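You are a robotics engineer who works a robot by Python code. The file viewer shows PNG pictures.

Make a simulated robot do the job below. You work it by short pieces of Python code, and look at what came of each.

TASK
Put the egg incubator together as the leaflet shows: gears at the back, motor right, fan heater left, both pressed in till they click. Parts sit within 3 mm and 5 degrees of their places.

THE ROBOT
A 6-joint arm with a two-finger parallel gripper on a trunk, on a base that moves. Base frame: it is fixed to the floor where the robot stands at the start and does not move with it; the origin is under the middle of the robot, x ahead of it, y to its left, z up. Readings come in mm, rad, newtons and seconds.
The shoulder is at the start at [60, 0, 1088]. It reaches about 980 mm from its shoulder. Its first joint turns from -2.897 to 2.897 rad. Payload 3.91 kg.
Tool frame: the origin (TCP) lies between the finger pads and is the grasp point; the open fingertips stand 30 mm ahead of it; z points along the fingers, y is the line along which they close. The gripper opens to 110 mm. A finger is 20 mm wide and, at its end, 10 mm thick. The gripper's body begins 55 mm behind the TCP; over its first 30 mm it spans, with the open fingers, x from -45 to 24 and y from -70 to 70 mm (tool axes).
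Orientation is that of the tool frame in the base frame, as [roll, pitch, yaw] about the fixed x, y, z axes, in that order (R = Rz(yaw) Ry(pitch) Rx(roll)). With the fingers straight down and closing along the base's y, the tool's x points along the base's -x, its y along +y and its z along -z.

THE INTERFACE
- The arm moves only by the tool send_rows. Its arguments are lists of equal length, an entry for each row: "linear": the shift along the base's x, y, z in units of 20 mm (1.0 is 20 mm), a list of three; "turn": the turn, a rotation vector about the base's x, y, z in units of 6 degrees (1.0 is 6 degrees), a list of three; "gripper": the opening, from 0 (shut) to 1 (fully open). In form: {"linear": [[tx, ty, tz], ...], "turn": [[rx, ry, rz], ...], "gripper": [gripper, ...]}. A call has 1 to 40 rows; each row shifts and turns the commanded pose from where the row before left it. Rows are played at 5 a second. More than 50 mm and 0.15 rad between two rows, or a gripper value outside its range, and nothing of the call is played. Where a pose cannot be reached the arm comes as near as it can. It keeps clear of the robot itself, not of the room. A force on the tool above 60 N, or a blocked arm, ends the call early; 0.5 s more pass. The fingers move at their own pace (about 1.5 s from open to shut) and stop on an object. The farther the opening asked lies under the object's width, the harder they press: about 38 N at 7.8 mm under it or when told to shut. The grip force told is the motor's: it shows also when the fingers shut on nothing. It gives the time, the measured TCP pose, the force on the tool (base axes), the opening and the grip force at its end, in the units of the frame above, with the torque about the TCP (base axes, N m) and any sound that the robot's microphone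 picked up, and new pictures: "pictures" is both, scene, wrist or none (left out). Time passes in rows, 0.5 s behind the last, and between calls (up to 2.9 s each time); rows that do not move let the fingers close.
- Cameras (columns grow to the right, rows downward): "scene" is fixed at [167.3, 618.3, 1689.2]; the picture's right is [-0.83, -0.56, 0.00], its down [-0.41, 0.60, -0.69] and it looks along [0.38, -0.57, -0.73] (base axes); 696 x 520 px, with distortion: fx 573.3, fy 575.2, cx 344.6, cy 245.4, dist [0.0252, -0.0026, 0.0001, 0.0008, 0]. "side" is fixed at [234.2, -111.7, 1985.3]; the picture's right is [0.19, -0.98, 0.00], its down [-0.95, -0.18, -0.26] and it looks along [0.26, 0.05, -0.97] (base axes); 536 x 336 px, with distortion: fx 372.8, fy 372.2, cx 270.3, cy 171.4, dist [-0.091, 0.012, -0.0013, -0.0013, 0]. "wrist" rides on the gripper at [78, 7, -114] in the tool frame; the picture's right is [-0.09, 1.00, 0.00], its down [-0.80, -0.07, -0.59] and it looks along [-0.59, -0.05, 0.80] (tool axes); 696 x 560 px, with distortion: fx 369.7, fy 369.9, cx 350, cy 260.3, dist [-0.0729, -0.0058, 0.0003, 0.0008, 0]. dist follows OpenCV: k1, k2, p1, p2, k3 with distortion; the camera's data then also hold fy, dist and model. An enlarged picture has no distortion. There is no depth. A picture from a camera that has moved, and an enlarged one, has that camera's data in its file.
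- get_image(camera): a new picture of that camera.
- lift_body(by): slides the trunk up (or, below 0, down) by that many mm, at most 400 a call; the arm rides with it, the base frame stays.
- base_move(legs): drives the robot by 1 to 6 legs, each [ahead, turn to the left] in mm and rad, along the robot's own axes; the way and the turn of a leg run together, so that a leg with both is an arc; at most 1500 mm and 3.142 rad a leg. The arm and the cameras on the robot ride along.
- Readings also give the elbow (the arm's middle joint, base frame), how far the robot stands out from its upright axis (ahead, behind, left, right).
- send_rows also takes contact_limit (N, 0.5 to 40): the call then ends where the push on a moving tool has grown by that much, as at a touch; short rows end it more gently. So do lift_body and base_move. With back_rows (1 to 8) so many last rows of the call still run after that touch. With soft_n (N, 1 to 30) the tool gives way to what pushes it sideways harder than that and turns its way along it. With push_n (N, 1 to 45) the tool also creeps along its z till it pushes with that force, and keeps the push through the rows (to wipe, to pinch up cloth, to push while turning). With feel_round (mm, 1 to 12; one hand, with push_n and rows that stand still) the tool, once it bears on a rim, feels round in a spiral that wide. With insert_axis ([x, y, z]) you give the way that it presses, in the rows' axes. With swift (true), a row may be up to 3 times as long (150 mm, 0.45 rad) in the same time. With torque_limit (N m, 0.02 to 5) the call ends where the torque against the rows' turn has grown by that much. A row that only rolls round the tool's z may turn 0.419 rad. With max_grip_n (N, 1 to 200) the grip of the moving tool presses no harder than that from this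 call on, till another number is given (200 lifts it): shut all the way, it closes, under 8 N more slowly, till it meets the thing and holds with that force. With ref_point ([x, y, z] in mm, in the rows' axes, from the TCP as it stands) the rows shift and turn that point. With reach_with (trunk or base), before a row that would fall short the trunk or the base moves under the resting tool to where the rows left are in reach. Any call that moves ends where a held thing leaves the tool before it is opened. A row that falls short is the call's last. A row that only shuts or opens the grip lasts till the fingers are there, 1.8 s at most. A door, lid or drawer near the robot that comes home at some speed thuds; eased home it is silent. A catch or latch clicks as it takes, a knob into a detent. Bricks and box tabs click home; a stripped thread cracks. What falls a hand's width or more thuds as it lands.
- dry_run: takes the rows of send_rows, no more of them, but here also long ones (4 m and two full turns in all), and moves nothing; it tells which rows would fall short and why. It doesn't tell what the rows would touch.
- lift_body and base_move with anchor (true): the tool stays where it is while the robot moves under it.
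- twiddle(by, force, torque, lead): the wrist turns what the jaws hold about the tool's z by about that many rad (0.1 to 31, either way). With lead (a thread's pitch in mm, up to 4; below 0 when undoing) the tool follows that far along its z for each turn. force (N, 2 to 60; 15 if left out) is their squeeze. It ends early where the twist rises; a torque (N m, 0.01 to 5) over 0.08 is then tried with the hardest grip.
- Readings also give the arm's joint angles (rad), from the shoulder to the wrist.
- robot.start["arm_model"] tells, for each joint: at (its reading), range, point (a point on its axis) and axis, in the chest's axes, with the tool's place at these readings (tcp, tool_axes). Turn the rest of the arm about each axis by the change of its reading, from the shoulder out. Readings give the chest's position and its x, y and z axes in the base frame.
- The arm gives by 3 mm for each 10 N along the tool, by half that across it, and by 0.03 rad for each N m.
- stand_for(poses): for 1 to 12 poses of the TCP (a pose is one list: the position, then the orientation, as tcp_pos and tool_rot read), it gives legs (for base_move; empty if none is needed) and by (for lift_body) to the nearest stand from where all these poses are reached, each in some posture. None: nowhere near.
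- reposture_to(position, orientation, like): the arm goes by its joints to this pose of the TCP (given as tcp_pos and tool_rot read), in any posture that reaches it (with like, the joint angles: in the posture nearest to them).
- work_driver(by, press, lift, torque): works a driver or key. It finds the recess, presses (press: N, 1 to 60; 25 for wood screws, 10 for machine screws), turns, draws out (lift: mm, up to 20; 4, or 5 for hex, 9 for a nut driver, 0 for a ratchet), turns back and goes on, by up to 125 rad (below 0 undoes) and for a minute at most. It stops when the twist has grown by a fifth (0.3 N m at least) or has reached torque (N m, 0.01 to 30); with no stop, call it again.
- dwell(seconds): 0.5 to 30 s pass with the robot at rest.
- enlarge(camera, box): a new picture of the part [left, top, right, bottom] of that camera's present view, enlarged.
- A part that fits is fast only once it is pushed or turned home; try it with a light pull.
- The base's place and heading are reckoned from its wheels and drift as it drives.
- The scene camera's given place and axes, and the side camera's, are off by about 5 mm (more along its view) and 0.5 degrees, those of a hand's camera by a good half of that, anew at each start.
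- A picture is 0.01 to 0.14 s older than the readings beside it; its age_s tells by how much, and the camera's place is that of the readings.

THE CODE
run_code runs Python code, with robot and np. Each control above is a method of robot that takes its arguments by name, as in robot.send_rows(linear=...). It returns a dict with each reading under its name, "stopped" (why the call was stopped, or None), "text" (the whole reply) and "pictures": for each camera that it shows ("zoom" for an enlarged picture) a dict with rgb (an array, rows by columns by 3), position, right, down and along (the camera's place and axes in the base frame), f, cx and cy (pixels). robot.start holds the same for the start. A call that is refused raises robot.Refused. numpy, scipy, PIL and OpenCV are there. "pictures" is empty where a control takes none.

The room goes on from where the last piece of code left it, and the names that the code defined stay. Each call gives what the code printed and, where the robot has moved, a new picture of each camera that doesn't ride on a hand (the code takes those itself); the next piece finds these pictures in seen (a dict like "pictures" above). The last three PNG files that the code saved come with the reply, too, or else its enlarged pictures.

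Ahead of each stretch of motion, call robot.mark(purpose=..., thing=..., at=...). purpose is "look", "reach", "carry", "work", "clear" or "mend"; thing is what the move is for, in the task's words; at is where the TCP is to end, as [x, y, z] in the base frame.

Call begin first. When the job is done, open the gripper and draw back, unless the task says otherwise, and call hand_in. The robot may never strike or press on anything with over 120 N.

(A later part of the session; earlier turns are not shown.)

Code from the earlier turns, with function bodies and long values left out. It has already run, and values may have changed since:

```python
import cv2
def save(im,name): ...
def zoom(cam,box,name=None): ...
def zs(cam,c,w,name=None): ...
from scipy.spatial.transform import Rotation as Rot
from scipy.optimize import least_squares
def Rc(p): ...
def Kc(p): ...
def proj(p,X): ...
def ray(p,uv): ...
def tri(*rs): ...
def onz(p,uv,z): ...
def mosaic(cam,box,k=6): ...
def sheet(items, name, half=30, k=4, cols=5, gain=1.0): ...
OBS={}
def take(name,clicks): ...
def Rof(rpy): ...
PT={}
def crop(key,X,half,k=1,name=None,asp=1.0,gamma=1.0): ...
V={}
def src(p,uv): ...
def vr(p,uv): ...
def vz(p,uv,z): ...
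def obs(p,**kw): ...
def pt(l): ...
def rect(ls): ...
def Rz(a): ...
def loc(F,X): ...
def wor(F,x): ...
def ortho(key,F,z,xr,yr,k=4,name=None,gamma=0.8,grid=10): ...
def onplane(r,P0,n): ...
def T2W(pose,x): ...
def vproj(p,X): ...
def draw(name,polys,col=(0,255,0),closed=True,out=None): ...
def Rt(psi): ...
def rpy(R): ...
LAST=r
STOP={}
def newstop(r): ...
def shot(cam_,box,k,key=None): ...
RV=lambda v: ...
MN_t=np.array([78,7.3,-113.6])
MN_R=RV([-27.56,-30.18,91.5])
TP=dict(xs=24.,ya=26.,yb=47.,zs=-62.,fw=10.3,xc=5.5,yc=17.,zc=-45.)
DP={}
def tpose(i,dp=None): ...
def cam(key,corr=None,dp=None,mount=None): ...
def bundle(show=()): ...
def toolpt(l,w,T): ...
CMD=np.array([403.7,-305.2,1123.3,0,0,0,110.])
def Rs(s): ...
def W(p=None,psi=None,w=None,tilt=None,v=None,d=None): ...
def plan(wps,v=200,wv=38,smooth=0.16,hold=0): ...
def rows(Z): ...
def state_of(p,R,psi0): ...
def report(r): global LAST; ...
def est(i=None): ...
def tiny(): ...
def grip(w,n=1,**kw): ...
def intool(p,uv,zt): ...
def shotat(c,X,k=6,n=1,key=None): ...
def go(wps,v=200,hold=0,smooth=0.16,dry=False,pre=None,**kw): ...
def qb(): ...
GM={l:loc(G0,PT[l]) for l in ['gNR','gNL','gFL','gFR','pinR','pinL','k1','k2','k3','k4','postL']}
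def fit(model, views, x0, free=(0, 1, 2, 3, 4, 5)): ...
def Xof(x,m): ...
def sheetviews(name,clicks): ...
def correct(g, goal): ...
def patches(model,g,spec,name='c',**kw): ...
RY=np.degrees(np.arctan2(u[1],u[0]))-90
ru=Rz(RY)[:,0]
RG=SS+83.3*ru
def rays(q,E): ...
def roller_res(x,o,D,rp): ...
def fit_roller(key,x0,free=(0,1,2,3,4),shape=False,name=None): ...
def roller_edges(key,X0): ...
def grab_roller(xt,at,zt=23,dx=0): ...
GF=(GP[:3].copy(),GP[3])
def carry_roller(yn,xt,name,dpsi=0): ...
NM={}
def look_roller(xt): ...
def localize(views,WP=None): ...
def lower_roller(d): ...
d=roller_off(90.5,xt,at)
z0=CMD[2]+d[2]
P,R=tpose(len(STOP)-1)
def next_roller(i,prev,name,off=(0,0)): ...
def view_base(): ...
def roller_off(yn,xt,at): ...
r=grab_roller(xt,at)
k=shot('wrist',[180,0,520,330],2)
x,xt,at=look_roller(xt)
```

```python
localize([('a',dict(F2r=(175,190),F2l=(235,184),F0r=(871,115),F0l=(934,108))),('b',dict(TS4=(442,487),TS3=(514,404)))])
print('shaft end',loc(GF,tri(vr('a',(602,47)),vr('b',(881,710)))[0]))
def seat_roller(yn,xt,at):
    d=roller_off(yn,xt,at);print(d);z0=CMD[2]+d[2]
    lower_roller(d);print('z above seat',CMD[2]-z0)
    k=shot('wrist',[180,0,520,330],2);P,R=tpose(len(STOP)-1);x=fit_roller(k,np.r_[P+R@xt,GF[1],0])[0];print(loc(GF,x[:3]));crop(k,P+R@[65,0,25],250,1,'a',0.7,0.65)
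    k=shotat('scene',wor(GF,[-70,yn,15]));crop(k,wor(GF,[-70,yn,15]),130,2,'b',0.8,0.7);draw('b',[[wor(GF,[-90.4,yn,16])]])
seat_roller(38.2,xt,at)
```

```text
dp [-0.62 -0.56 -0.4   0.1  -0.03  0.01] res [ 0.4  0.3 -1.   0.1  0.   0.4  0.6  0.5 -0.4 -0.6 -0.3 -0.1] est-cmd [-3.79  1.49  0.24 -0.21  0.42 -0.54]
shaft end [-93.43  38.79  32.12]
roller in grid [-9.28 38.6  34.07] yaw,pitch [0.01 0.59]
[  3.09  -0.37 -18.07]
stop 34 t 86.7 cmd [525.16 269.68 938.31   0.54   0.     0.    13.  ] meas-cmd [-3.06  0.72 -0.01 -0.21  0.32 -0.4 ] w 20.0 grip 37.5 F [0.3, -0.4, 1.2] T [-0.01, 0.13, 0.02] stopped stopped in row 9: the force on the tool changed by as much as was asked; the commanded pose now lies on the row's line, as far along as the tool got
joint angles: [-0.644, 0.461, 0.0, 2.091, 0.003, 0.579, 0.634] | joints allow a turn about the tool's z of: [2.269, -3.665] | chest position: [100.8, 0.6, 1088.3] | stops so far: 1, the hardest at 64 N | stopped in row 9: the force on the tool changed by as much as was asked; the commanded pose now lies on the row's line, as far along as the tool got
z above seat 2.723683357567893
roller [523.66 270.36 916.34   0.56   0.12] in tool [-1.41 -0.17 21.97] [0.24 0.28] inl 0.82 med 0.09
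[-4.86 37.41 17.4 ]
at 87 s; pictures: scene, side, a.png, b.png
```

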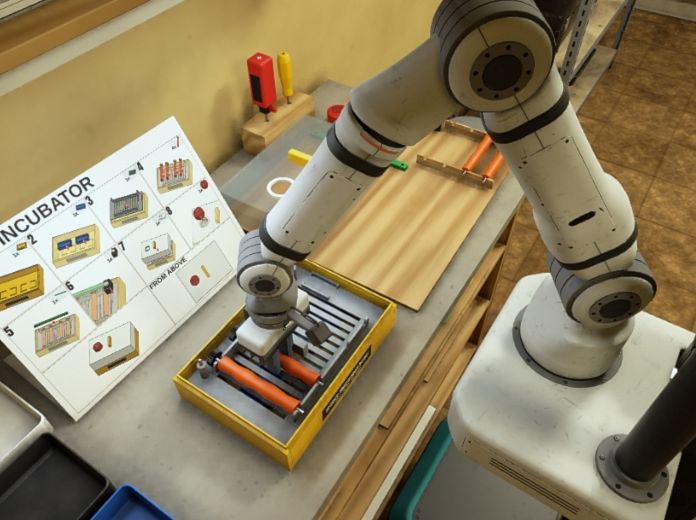

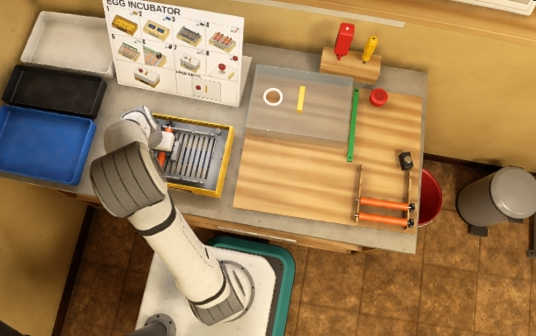

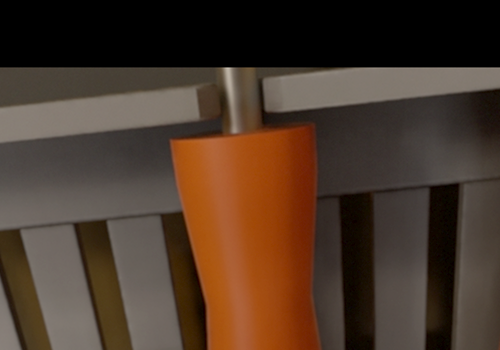

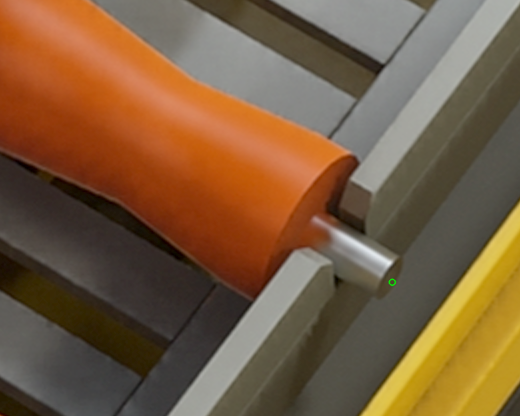

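```python
CMD[0]-=1.2;CMD[5]-=0.35;CMD[2]+=0.3;OFF=np.array([-1.7,1.4,-1.5])
def next_roller(i,prev,name,off=(0,0)):
    tg=np.r_[RG[i,:2]-[0,0]+off,941];p=CMD[:3].copy()
    robot.mark(purpose='clear',thing=prev,at=[p[0],p[1],1000])
    grip(29)
    robot.mark(purpose='reach',thing=name,at=[tg[0],tg[1],909])
    go([W(d=[0,0,45],v=120),W([p[0],p[1]-40,1003],psi=-4),W([tg[0],tg[1]+35,995],psi=RY-0.1,w=34,v=230,tilt=[0,0]),W([tg[0],tg[1],970]),W(tg,v=80)])
    k=shot('wrist',[180,0,520,330],2);return fit_roller(k,np.r_[RG[i],RY,0],name='a')
x,xt,at=next_roller(1,'second roller','third roller')
```

```text
stop 35 t 87.2 cmd [523.96 269.68 938.61   0.54   0.    -0.35  29.  ] meas-cmd [-1.76  0.72 -0.61 -0.1   0.38  0.01] w 28.5 grip 0.1 F [-0.8, 0.2, -0.1] T [0.0, -0.03, -0.02] stopped None
mean force: [0.08, -0.2, 0.24] | joint angles: [-0.644, 0.463, 0.0, 2.091, 0.005, 0.579, 0.634] | joints allow a turn about the tool's z of: [2.269, -3.665] | chest position: [100.8, 0.6, 1088.3] | stops so far: 1, the hardest at 64 N
stop 36 t 92.1 cmd [ 491.81 -410.01  941.    -88.04    0.      0.     34.  ] meas-cmd [-0.91  0.41 -0.4   0.23  0.3  -0.25] w 32.1 grip 0.1 F [0.3, 0.3, -0.3] T [0.01, -0.01, 0.0] stopped None
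joint angles: [0.894, 0.59, 0.0, 1.836, 0.012, 0.716, 0.628] | joints allow a turn about the tool's z of: [2.269, -3.665] | chest position: [100.8, 0.5, 1088.3] | stops so far: 1, the hardest at 64 N
roller [ 491.25 -411.24  887.37  -87.98   -0.28] in tool [-1.92  0.05 53.22] [-0.17 -0.  ] inl 0.96 med 0.07
at 92 s; pictures: scene, side, a.png
```

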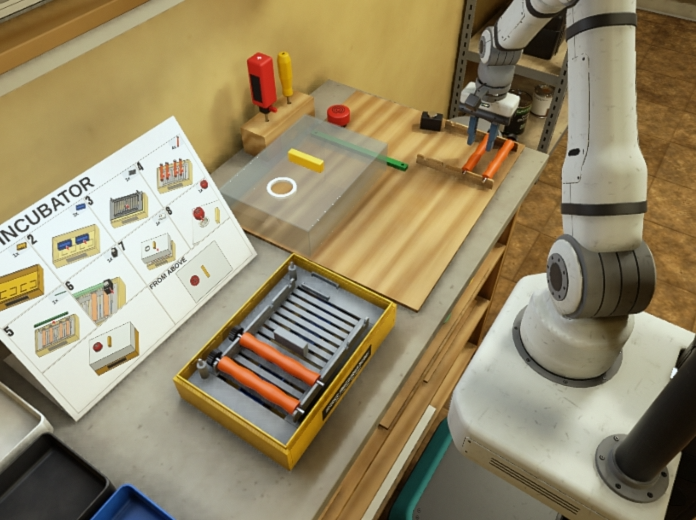

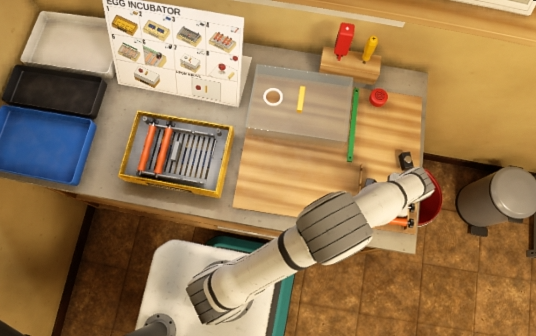

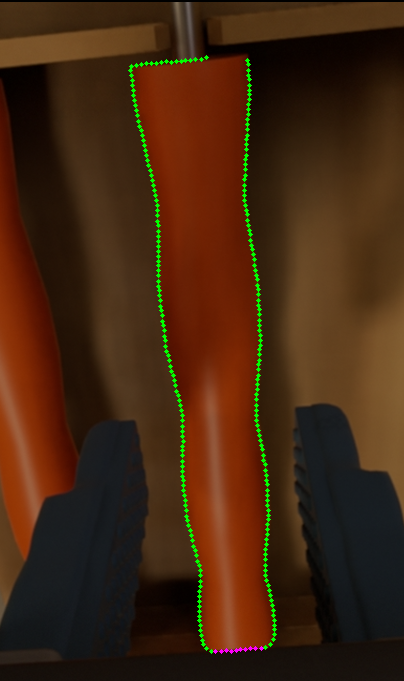

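```python
r=grab_roller(xt,at)
k=shot('wrist',[180,0,520,330],2);x,xt,at=fit_roller(k,np.r_[RG[1],RY,0])
assert not r['stopped'] and 19<LAST['gripper_width']<21 and np.abs(xt-[0,0,23]).max()<3
carry_roller(-38.2,xt+[0.6,0,-0.7],'third roller');x,xt,at=look_roller(xt)
```

```text
stop 37 t 94.1 cmd [ 492.06 -411.76  910.77  -88.04    0.      0.     32.  ] meas-cmd [-1.06 -0.04  0.13  0.23  0.24 -0.25] w 32.1 grip 0.0 F [0.4, 0.2, 0.5] T [0.01, -0.01, 0.02] stopped None
joint angles: [0.897, 0.644, 0.0, 1.836, 0.012, 0.66, 0.623] | joints allow a turn about the tool's z of: [2.269, -3.665] | chest position: [100.8, 0.6, 1088.3] | stops so far: 1, the hardest at 64 N
stop 38 t 94.6 cmd [ 492.06 -411.76  910.77  -88.04    0.      0.     13.  ] meas-cmd [-0.56 -0.04 -0.07  0.23  0.24 -0.25] w 20.3 grip 27.2 F [1.5, -0.5, -0.6] T [0.03, -0.07, 0.0] stopped None
mean force: [0.6, 0.07, -0.11] | joint angles: [0.897, 0.644, 0.0, 1.836, 0.014, 0.658, 0.623] | joints allow a turn about the tool's z of: [2.269, -3.665] | chest position: [100.9, 0.5, 1088.3] | stops so far: 1, the hardest at 64 N
roller [ 491.44 -410.69  886.93  -87.98   -0.33] in tool [ 1.02 -0.13 23.77] [-0.17  0.1 ] inl 0.83 med 0.07
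stop 39 t 99.3 cmd [526.34 193.49 955.01   0.54   0.     0.    13.  ] meas-cmd [-1.24  0.91 -0.11 -0.1   0.09  0.06] w 20.0 grip 37.7 F [0.0, -0.3, -0.2] T [-0.04, 0.0, 0.01] stopped None
joint angles: [-0.492, 0.363, 0.0, 2.196, 0.002, 0.581, 0.482] | joints allow a turn about the tool's z of: [2.443, -3.491] | chest position: [100.7, 0.7, 1088.3] | stops so far: 1, the hardest at 64 N
roller [523.8  194.3  931.52   0.36   0.52] in tool [ 1.27 -0.13 23.38] [-0.07 -0.57] inl 0.81 med 0.09
at 99 s; pictures: scene, side, a.png, b.png
```

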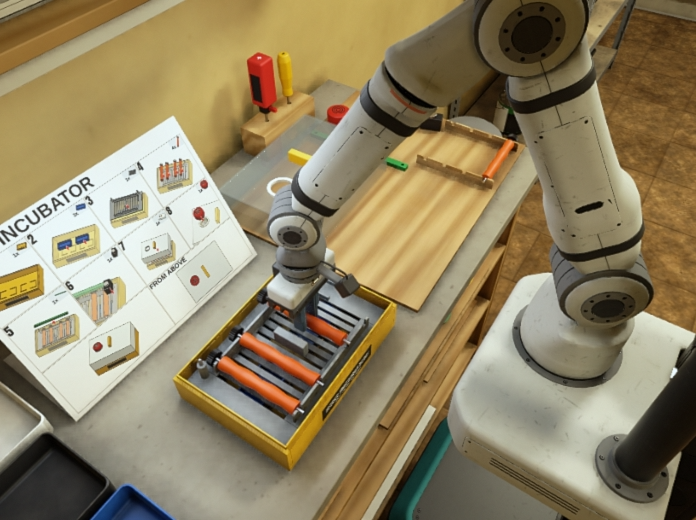

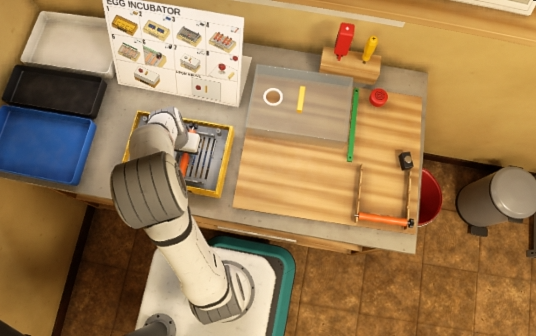

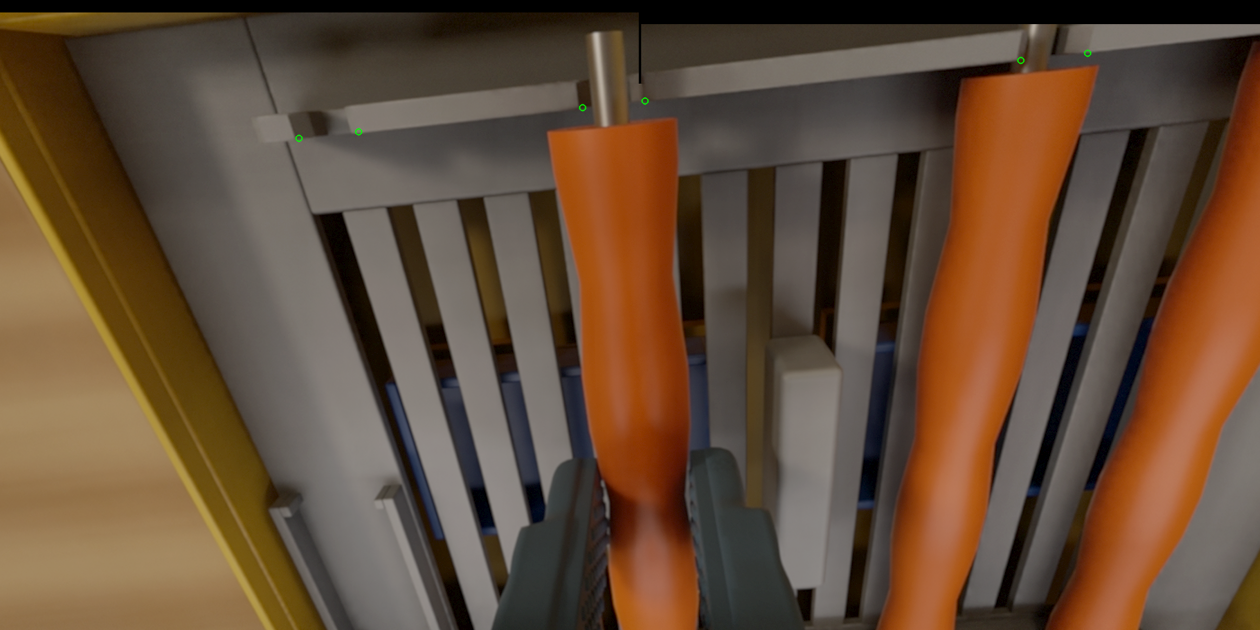

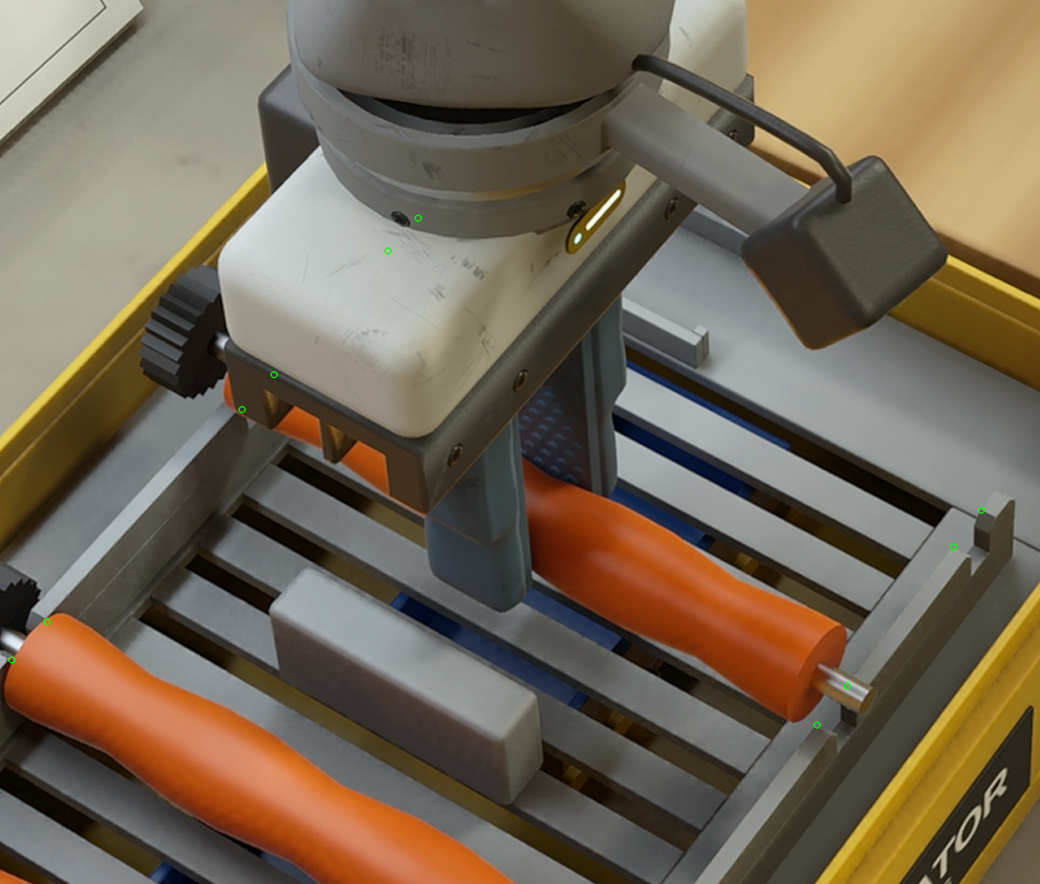

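```python
localize([('a',dict(F3r=(298,138),F3l=(357,131),F2r=(582,106),F2l=(644,99))),('b',dict(TS4=(456,455),TS3=(521,380),TS2=(672,208)))])
print('shaft end',loc(GF,tri(vr('a',(604,31)),vr('b',(867,698)))[0]))
seat_roller(-38.2,xt,at)
```

```text
dp [ 0.19  0.28  0.43 -0.01 -0.02  0.  ] res [-0.3 -0.9  0.1 -0.6 -0.8 -0.1 -0.6  0.1  0.6 -0.4  0.5  0.5  0.6  0. ] est-cmd [-1.05  1.19  0.32 -0.1   0.08  0.03]
shaft end [-89.19 -37.8   32.99]
roller in grid [ -5.22 -38.38  33.01] yaw,pitch [-0.17  0.54]
[ -0.98   0.17 -17.01]
stop 40 t 101.3 cmd [525.36 193.66 940.5    0.54   0.     0.    13.  ] meas-cmd [ 0.34  0.94 -0.   -0.1   0.09  0.17] w 20.0 grip 37.6 F [-0.4, 0.1, -0.2] T [0.0, 0.04, 0.0] stopped stopped in row 7: the force on the tool changed by as much as was asked; the commanded pose now lies on the row's line, as far along as the tool got
joint angles: [-0.492, 0.396, 0.0, 2.203, 0.003, 0.543, 0.48] | joints allow a turn about the tool's z of: [2.443, -3.491] | chest position: [100.8, 0.6, 1088.3] | stops so far: 1, the hardest at 64 N | stopped in row 7: the force on the tool changed by as much as was asked; the commanded pose now lies on the row's line, as far along as the tool got
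z above seat 2.501617937026367
roller [524.64 194.45 916.28   0.37  -0.19] in tool [ 0.98 -0.19 24.23] [-0.06  0.02] inl 0.82 med 0.08
[ -4.58 -38.52  17.34]
at 101 s; pictures: scene, side, a.png, b.png
```

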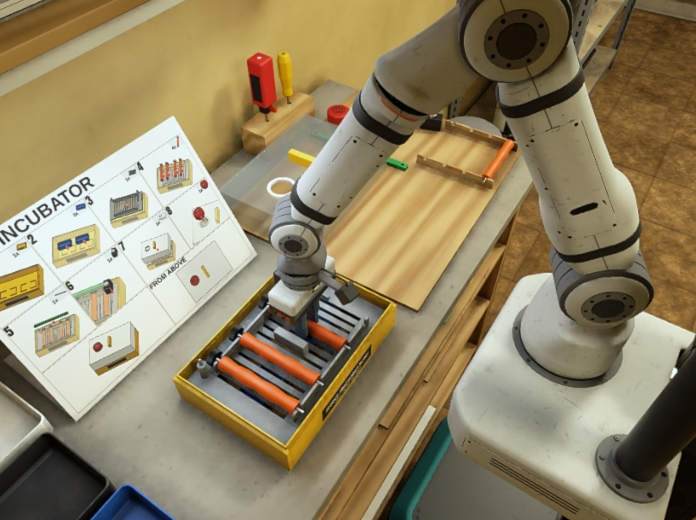

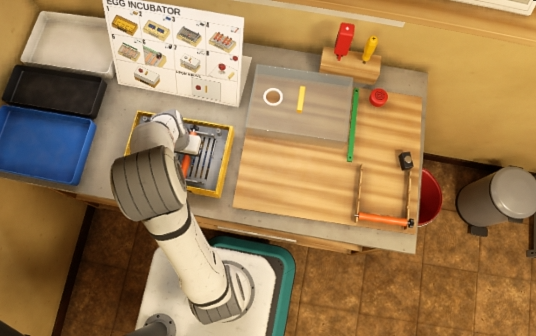

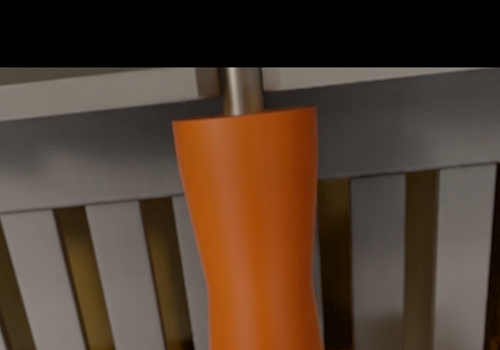

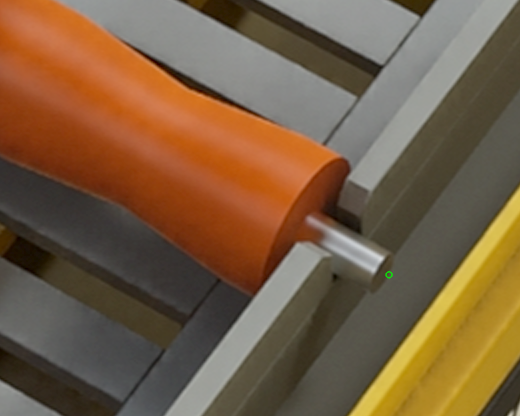

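```python
x,xt,at=next_roller(0,'third roller','fourth roller',off=-5*ru[:2]+[0.5,-0.5]);view_base()
```

```text
stop 41 t 101.9 cmd [525.36 193.66 940.5    0.54   0.     0.    29.  ] meas-cmd [ 0.24  0.84  0.5  -0.1   0.09  0.17] w 28.9 grip 0.1 F [0.4, 0.9, -1.0] T [-0.01, 0.01, -0.03] stopped None
mean force: [0.22, -0.1, 0.23] | joint angles: [-0.492, 0.396, 0.0, 2.203, 0.003, 0.545, 0.48] | joints allow a turn about the tool's z of: [2.443, -3.491] | chest position: [100.8, 0.7, 1088.3] | stops so far: 1, the hardest at 64 N
stop 42 t 106.4 cmd [ 445.1  -407.22  941.    -88.04    0.      0.     34.  ] meas-cmd [-0.8   2.02  1.    0.11  0.01 -0.21] w 34.9 grip 0.0 F [0.2, 0.0, -0.6] T [-0.01, 0.0, 0.01] stopped None
joint angles: [0.96, 0.529, 0.0, 1.944, 0.005, 0.665, 0.567] | joints allow a turn about the tool's z of: [2.443, -3.491] | chest position: [100.8, 0.6, 1088.3] | stops so far: 1, the hardest at 64 N
roller [ 444.26 -413.6   885.74  -88.05   -0.26] in tool [-8.39 -0.55 56.26] [-0.13  0.26] inl 0.9 med 0.08
at 106 s; pictures: scene, side, a.png, b.png
```

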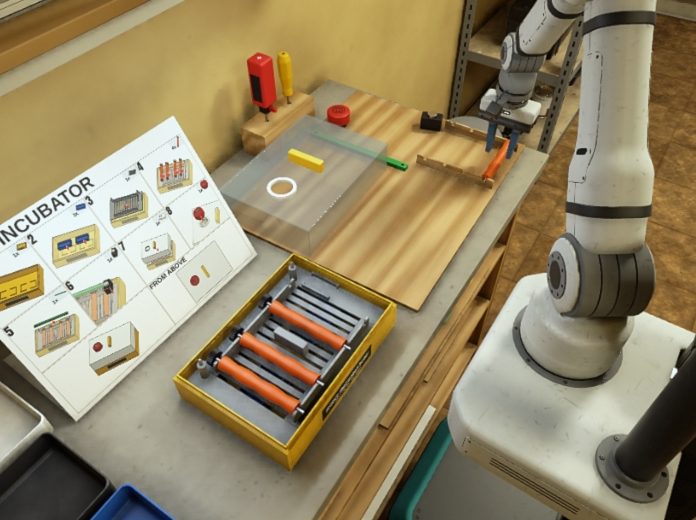

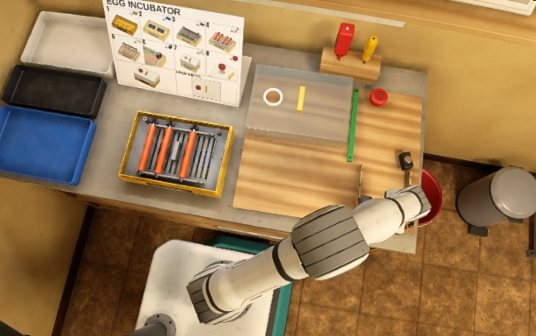

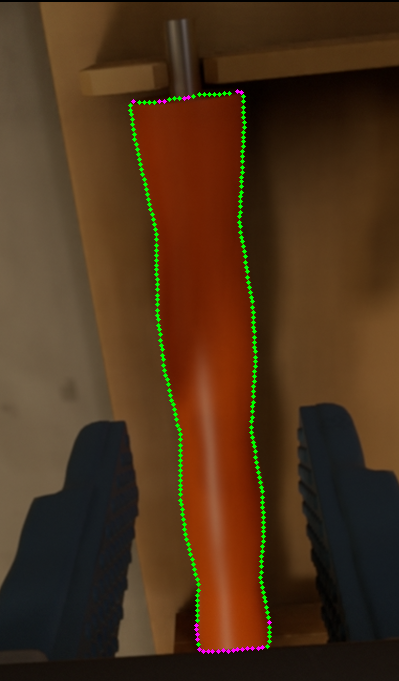

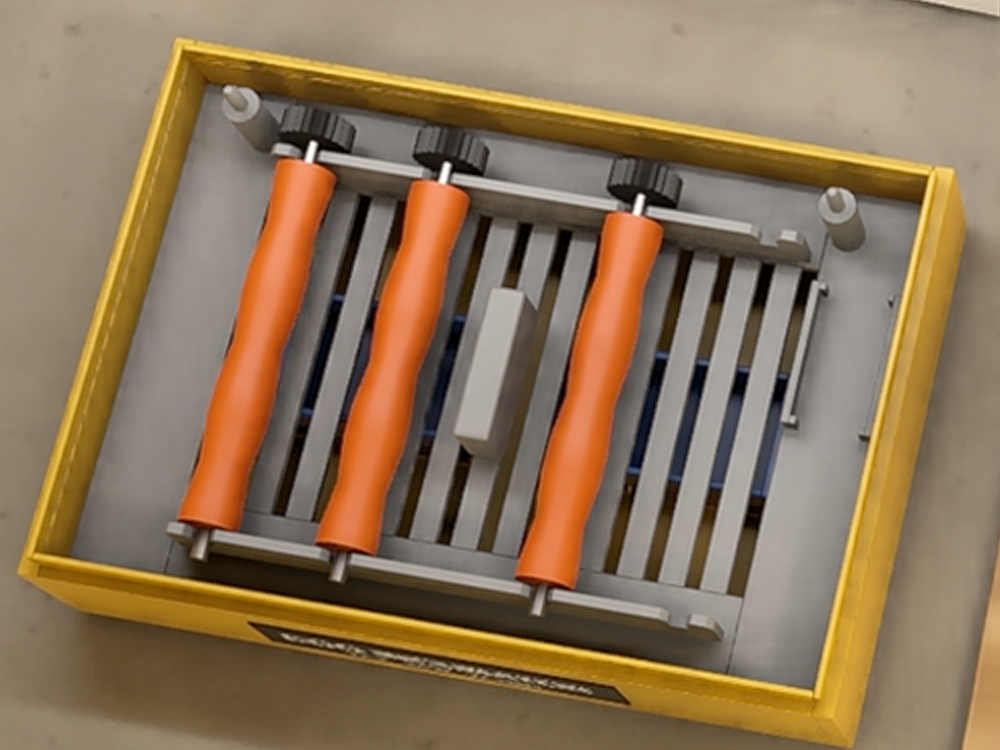

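```python
r=grab_roller(xt,at,zt=24.5,dx=-6.5)
k=shot('wrist',[180,0,520,330],2);x,xt,at=fit_roller(k,np.r_[RG[0],RY,0])
assert not r['stopped'] and 19<LAST['gripper_width']<22.5 and np.abs(xt-[-6,0,24]).max()<3.5
OFF=np.array([-0.5,1.1,-1.0])
carry_roller(-90.5,xt+[0.4,0,-0.5],'fourth roller');x,xt,at=look_roller(xt)
```

```text
stop 43 t 108.4 cmd [ 444.73 -409.12  909.24  -88.04    0.      0.     32.  ] meas-cmd [-1.03  1.52  0.56  0.11  0.01 -0.32] w 32.2 grip 0.0 F [-0.3, 1.0, 0.1] T [-0.03, -0.02, -0.01] stopped None
joint angles: [0.963, 0.595, 0.0, 1.944, 0.007, 0.599, 0.562] | joints allow a turn about the tool's z of: [2.443, -3.491] | chest position: [100.8, 0.5, 1088.3] | stops so far: 1, the hardest at 64 N
stop 44 t 109.6 cmd [ 444.73 -409.12  909.24  -88.04    0.      0.     13.  ] meas-cmd [-1.43  0.22  0.66  0.11  0.01 -0.21] w 19.9 grip 37.3 F [-0.3, 0.8, 0.7] T [0.02, 0.01, -0.03] stopped None
mean force: [-0.06, 0.07, 0.28] | joint angles: [0.963, 0.595, 0.0, 1.943, 0.005, 0.602, 0.564] | joints allow a turn about the tool's z of: [2.443, -3.491] | chest position: [100.7, 0.6, 1088.3] | stops so far: 1, the hardest at 64 N
roller [ 443.44 -413.62  886.27  -87.98   -0.07] in tool [-4.72 -0.12 23.63] [-0.06  0.07] inl 0.83 med 0.09
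stop 45 t 114.3 cmd [519.69 141.43 954.57   0.54   0.     0.    13.  ] meas-cmd [-0.39  2.97  1.93  0.13  0.38  0.23] w 19.9 grip 36.9 F [0.3, 0.6, -0.3] T [-0.03, -0.02, 0.02] stopped None
joint angles: [-0.38, 0.316, 0.0, 2.276, 0.014, 0.552, 0.354] | joints allow a turn about the tool's z of: [2.618, -3.316] | chest position: [100.7, 0.6, 1088.3] | stops so far: 1, the hardest at 64 N
roller [523.09 144.46 933.8    0.68  -0.49] in tool [-3.88 -0.13 22.68] [0.02 0.26] inl 0.78 med 0.08
at 114 s; pictures: scene, side, a.png, b.png
```

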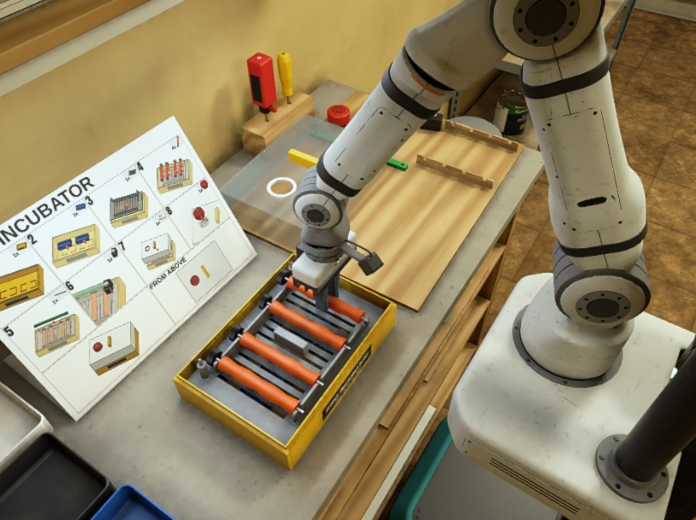

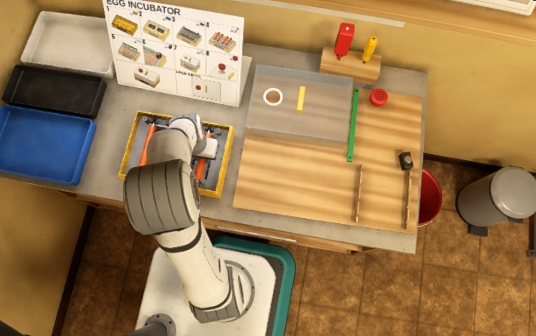

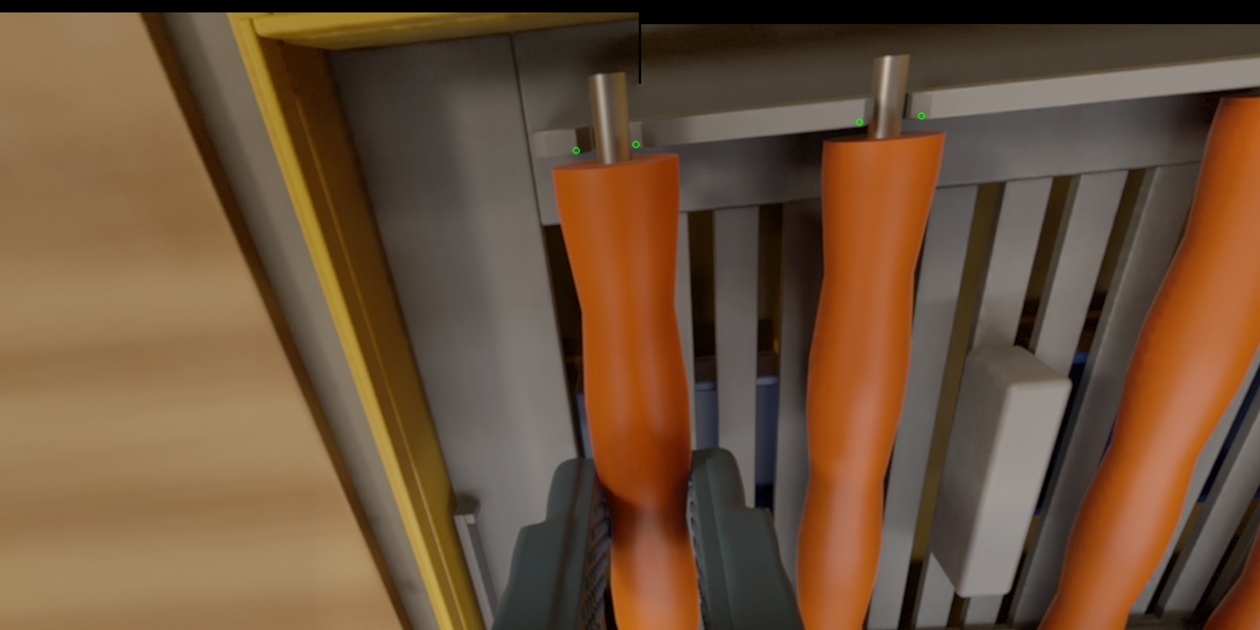

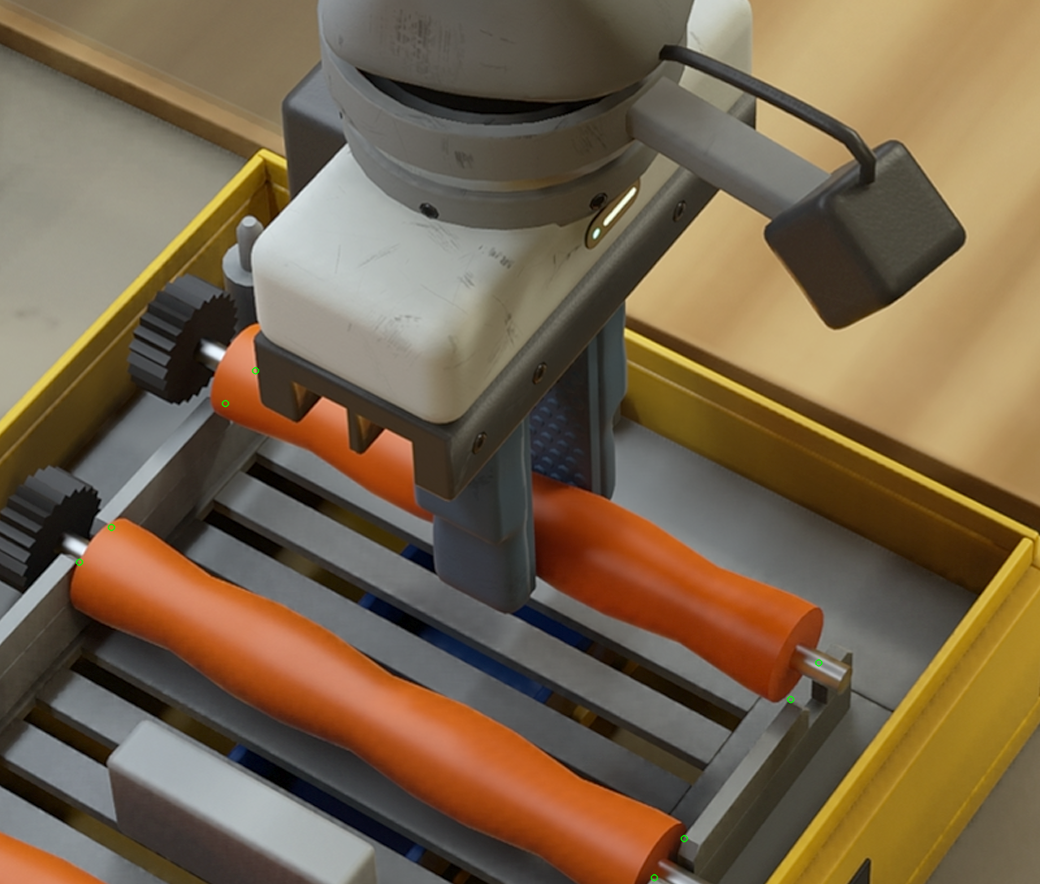

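```python
localize([('a',dict(F3r=(580,153),F3l=(642,147),F2r=(863,124),F2l=(925,118))),('b',dict(TS4=(479,442),TS3=(540,373),TS2=(680,210)))])
print('shaft end',loc(GF,tri(vr('a',(607,73)),vr('b',(843,680)))[0]))
seat_roller(-90.5,xt+[-0.6,0,0.3],at)
```

```text
dp [-0.37 -0.45 -1.28 -0.04 -0.01  0.01] res [-1.2 -0.3 -2.4 -0.3  0.2  0.1  0.5 -0.1  1.  -0.3 -0.  -0.9 -0.1  0.3] est-cmd [-0.77  2.52  0.64  0.14  0.33  0.22]
shaft end [-90.76 -88.83  32.72]
roller in grid [ -6.38 -88.94  33.28] yaw,pitch [ 0.16 -0.48]
[  0.19  -1.56 -17.28]
stop 46 t 116.5 cmd [519.89 139.87 940.1    0.54   0.     0.    13.  ] meas-cmd [ 0.41  1.13 -0.    0.13  0.38  0.18] w 19.9 grip 36.8 F [0.2, -0.1, 0.2] T [-0.02, -0.11, -0.02] stopped stopped in row 8: the force on the tool changed by as much as was asked; the commanded pose now lies on the row's line, as far along as the tool got
joint angles: [-0.374, 0.354, 0.0, 2.285, 0.014, 0.501, 0.349] | joints allow a turn about the tool's z of: [2.618, -3.316] | chest position: [100.8, 0.6, 1088.3] | stops so far: 1, the hardest at 64 N | stopped in row 8: the force on the tool changed by as much as was asked; the commanded pose now lies on the row's line, as far along as the tool got
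z above seat 2.812600893107515
roller [525.03 141.03 916.75   0.66   0.12] in tool [-4.8  -0.18 23.34] [-0.  -0.3] inl 0.79 med 0.09
[ -4.69 -91.94  17.81]
at 116 s; pictures: scene, side, a.png, b.png
```

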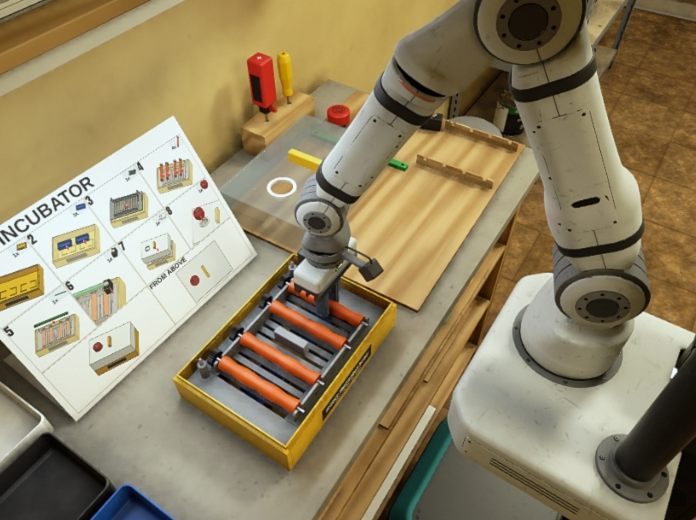

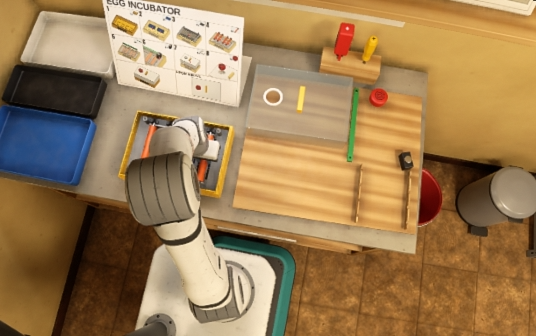

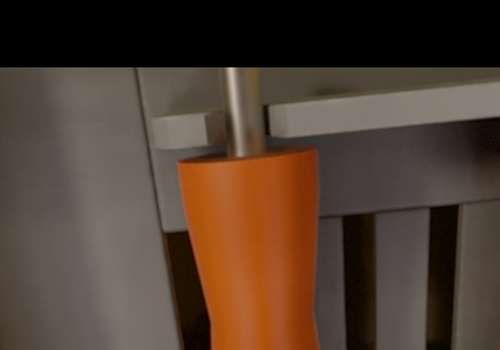

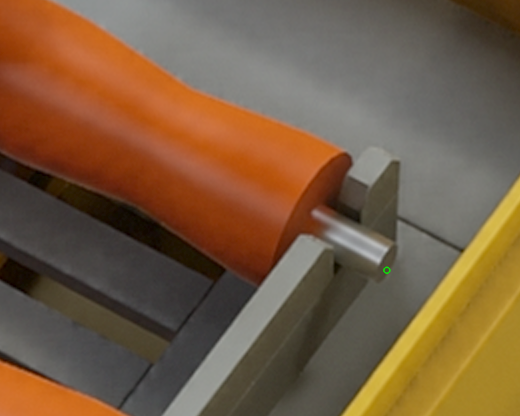

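```python
h1,h2=PT['hole1'],PT['hole2'];u=h2-h1;BARF=((h1+h2)/2,np.degrees(np.arctan2(u[1],u[0])));print(BARF,np.linalg.norm(u))
OBS.pop(('D1','sc0'),None)
for l in ['D2','D3','D4','D3b','ring','heat','mcap']: print(l,PT[l],loc(BARF,PT[l]))
k=shot('side',[240,55,400,175],6);k2=shot('scene',[210,95,430,270],6,'sc46b')
a=ortho(k,BARF,0,[-135,135],[-25,50],k=4);b=ortho(k,BARF,-10.7,[-135,135],[-25,50],k=4);c=ortho(k,BARF,64.3,[-135,135],[-25,50],k=4);d=ortho(k2,BARF,64.3,[-135,135],[-25,50],k=4)
save(np.hstack([a,b,c,d]),'a.png')
PT['D1']=PT['D2']+PT['D4']-PT['D3']
sheet([(l,kk,proj(cam(kk),PT[l])[0]) for kk in (k,k2) for l in ['D1','D2','D3','D4','D3b']],'b')
```

```text
(array([ 735.24, -288.86,  879.37]), np.float64(1.9802923407500177)) 231.97167166099973
D2 [ 861.13 -259.14  943.16] [126.84  25.35  63.78]
D3 [ 644.74 -267.02  943.36] [-89.7   24.95  63.99]
D4 [633.53  38.76 943.42] [-90.33 330.94  64.04]
D3b [ 645.62 -267.84  867.4 ] [-88.84  24.11 -11.97]
ring [744.34 -25.27 949.36] [ 18.2  263.12  69.99]
heat [ 833.83 -355.54  909.89] [ 96.22 -70.05  30.51]
mcap [ 638.76 -466.    908.16] [-102.54 -173.7    28.79]
at 116 s; pictures: a.png, b.png
```

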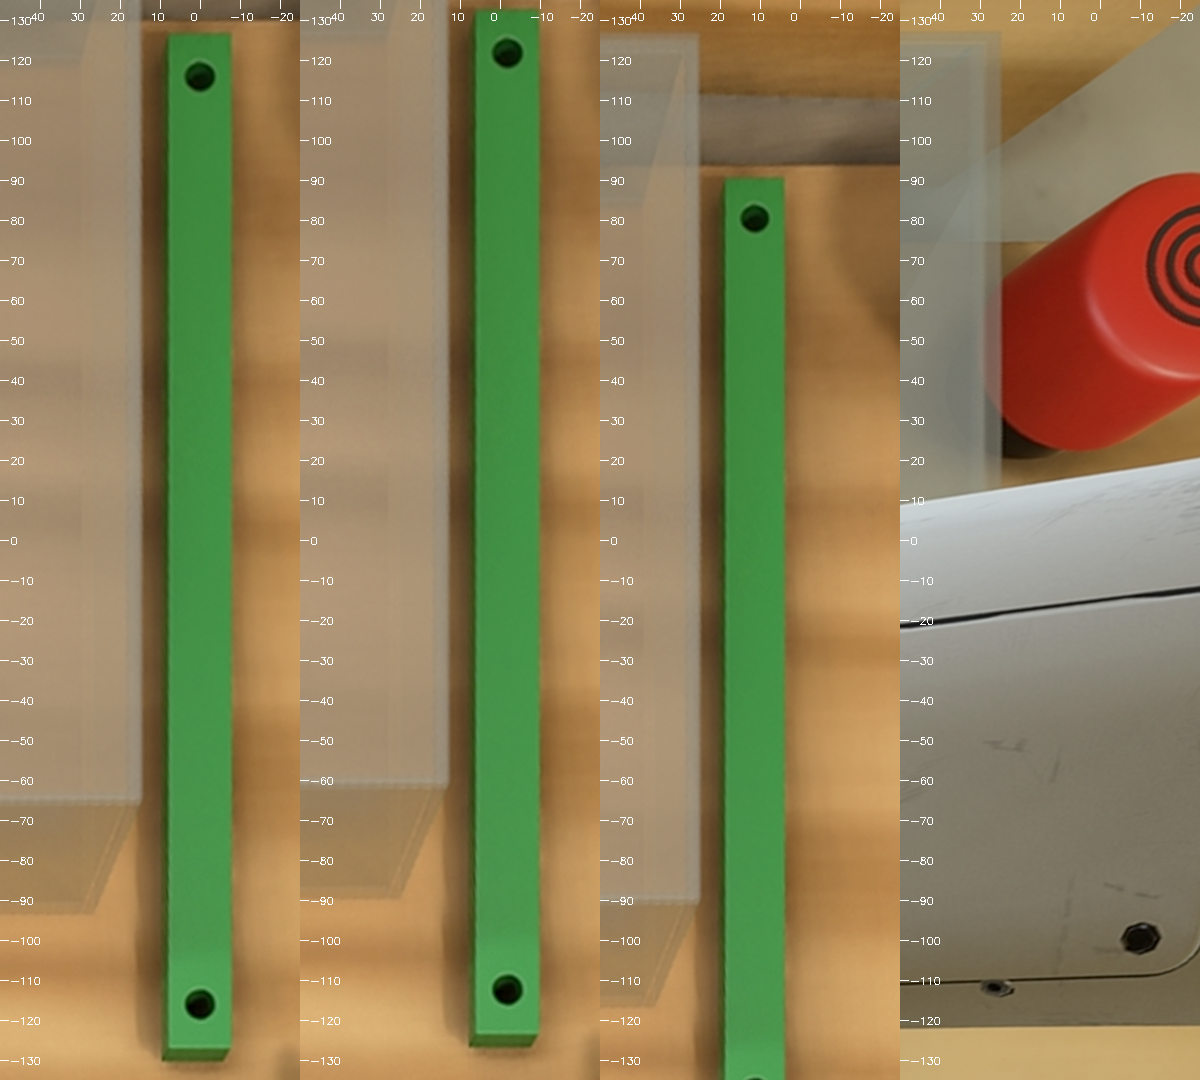

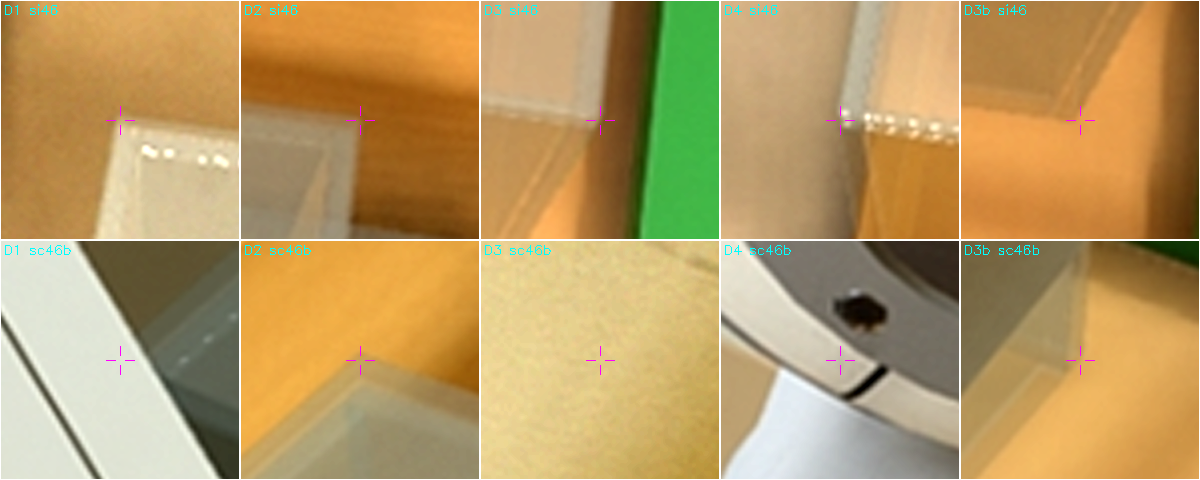

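```python
# finger profile from the earlier side-on picture
p_=crop('sc2',STOP[2]['cmd'][:3]+[0,0,10],300,1.6,None,1.1);P,R=tpose(2)
q=cam('sc2');ys=np.arange(65,20,-1/8);zs_=np.arange(-65,35,1/8);Zz,Yy=np.meshgrid(zs_,ys,indexing='ij')
uv=proj(q,T2W((P,R),np.c_[np.full(Yy.size,10),Yy.ravel(),Zz.ravel()])).reshape(*Yy.shape,2).astype(np.float32)
c=cv2.remap(q['rgb'],uv[...,0],uv[...,1],cv2.INTER_CUBIC);c=(255*(c/255.)**0.6).astype(np.uint8)
for t in (0,10,15): u=int((65-33.3-t)*8);c[::3,u]=[0,255,0]
c[int((65-42)*8),::3]=[255,0,0];save(c,'c.png')
tg=wor(BARF,[0,-7,0]);tg[2]=985;tg-=[0.5,1.8,0];p=CMD[:3].copy()
robot.mark(purpose='clear',thing='fourth roller',at=[p[0],p[1],1000])
grip(29)
robot.mark(purpose='reach',thing='green bar',at=[735.3,-291,902])
go([W(d=[0,0,50],v=120),W([p[0]+12,p[1]-40,1015]),W([660,-150,1030],v=220),W([tg[0]-12,tg[1]+15,1025],psi=2.1,w=22),W([tg[0],tg[1],1005],v=120),W(tg,v=70)],hold=1)
k=shot('wrist',[0,0,696,330],2);crop(k,CMD[:3]+[-20,0,-50],500,1.1,'a',0.65,0.7)
draw('a',[wor(BARF,[[-127,8,0],[127,8,0],[127,-8,0],[-127,-8,0]]),[PT['D2'],PT['D3'],PT['D4']],[PT['hole1']]],closed=False,col=(255,0,255))
k=shotat('scene',CMD[:3]+[0,0,10]);crop(k,CMD[:3]+[0,0,10],250,1.5,'b',1,0.7);
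```

```text
stop 47 t 117.2 cmd [519.89 139.87 940.1    0.54   0.     0.    29.  ] meas-cmd [ 0.11  1.43 -1.3   0.13  0.38  0.18] w 29.1 grip 0.1 F [0.8, 0.0, -0.1] T [0.04, 0.04, 0.02] stopped None
mean force: [0.29, 0.44, 0.23] | joint angles: [-0.374, 0.353, 0.0, 2.288, 0.014, 0.499, 0.347] | joints allow a turn about the tool's z of: [2.618, -3.316] | chest position: [100.8, 0.6, 1088.3] | stops so far: 1, the hardest at 64 N
stop 48 t 121.7 cmd [ 734.98 -297.65  985.      2.1     0.      0.     22.  ] meas-cmd [2.12 2.95 0.2  0.11 0.38 0.01] w 22.8 grip 0.0 F [-0.1, 0.3, 0.3] T [-0.03, 0.03, 0.0] stopped None
joint angles: [0.475, 0.78, 0.0, 1.326, 0.005, 1.037, -0.517] | joints allow a turn about the tool's z of: [3.491, -2.443] | chest position: [101.0, 0.6, 1088.3] | stops so far: 1, the hardest at 64 N
at 122 s; pictures: scene, side, c.png, a.png, b.png
```

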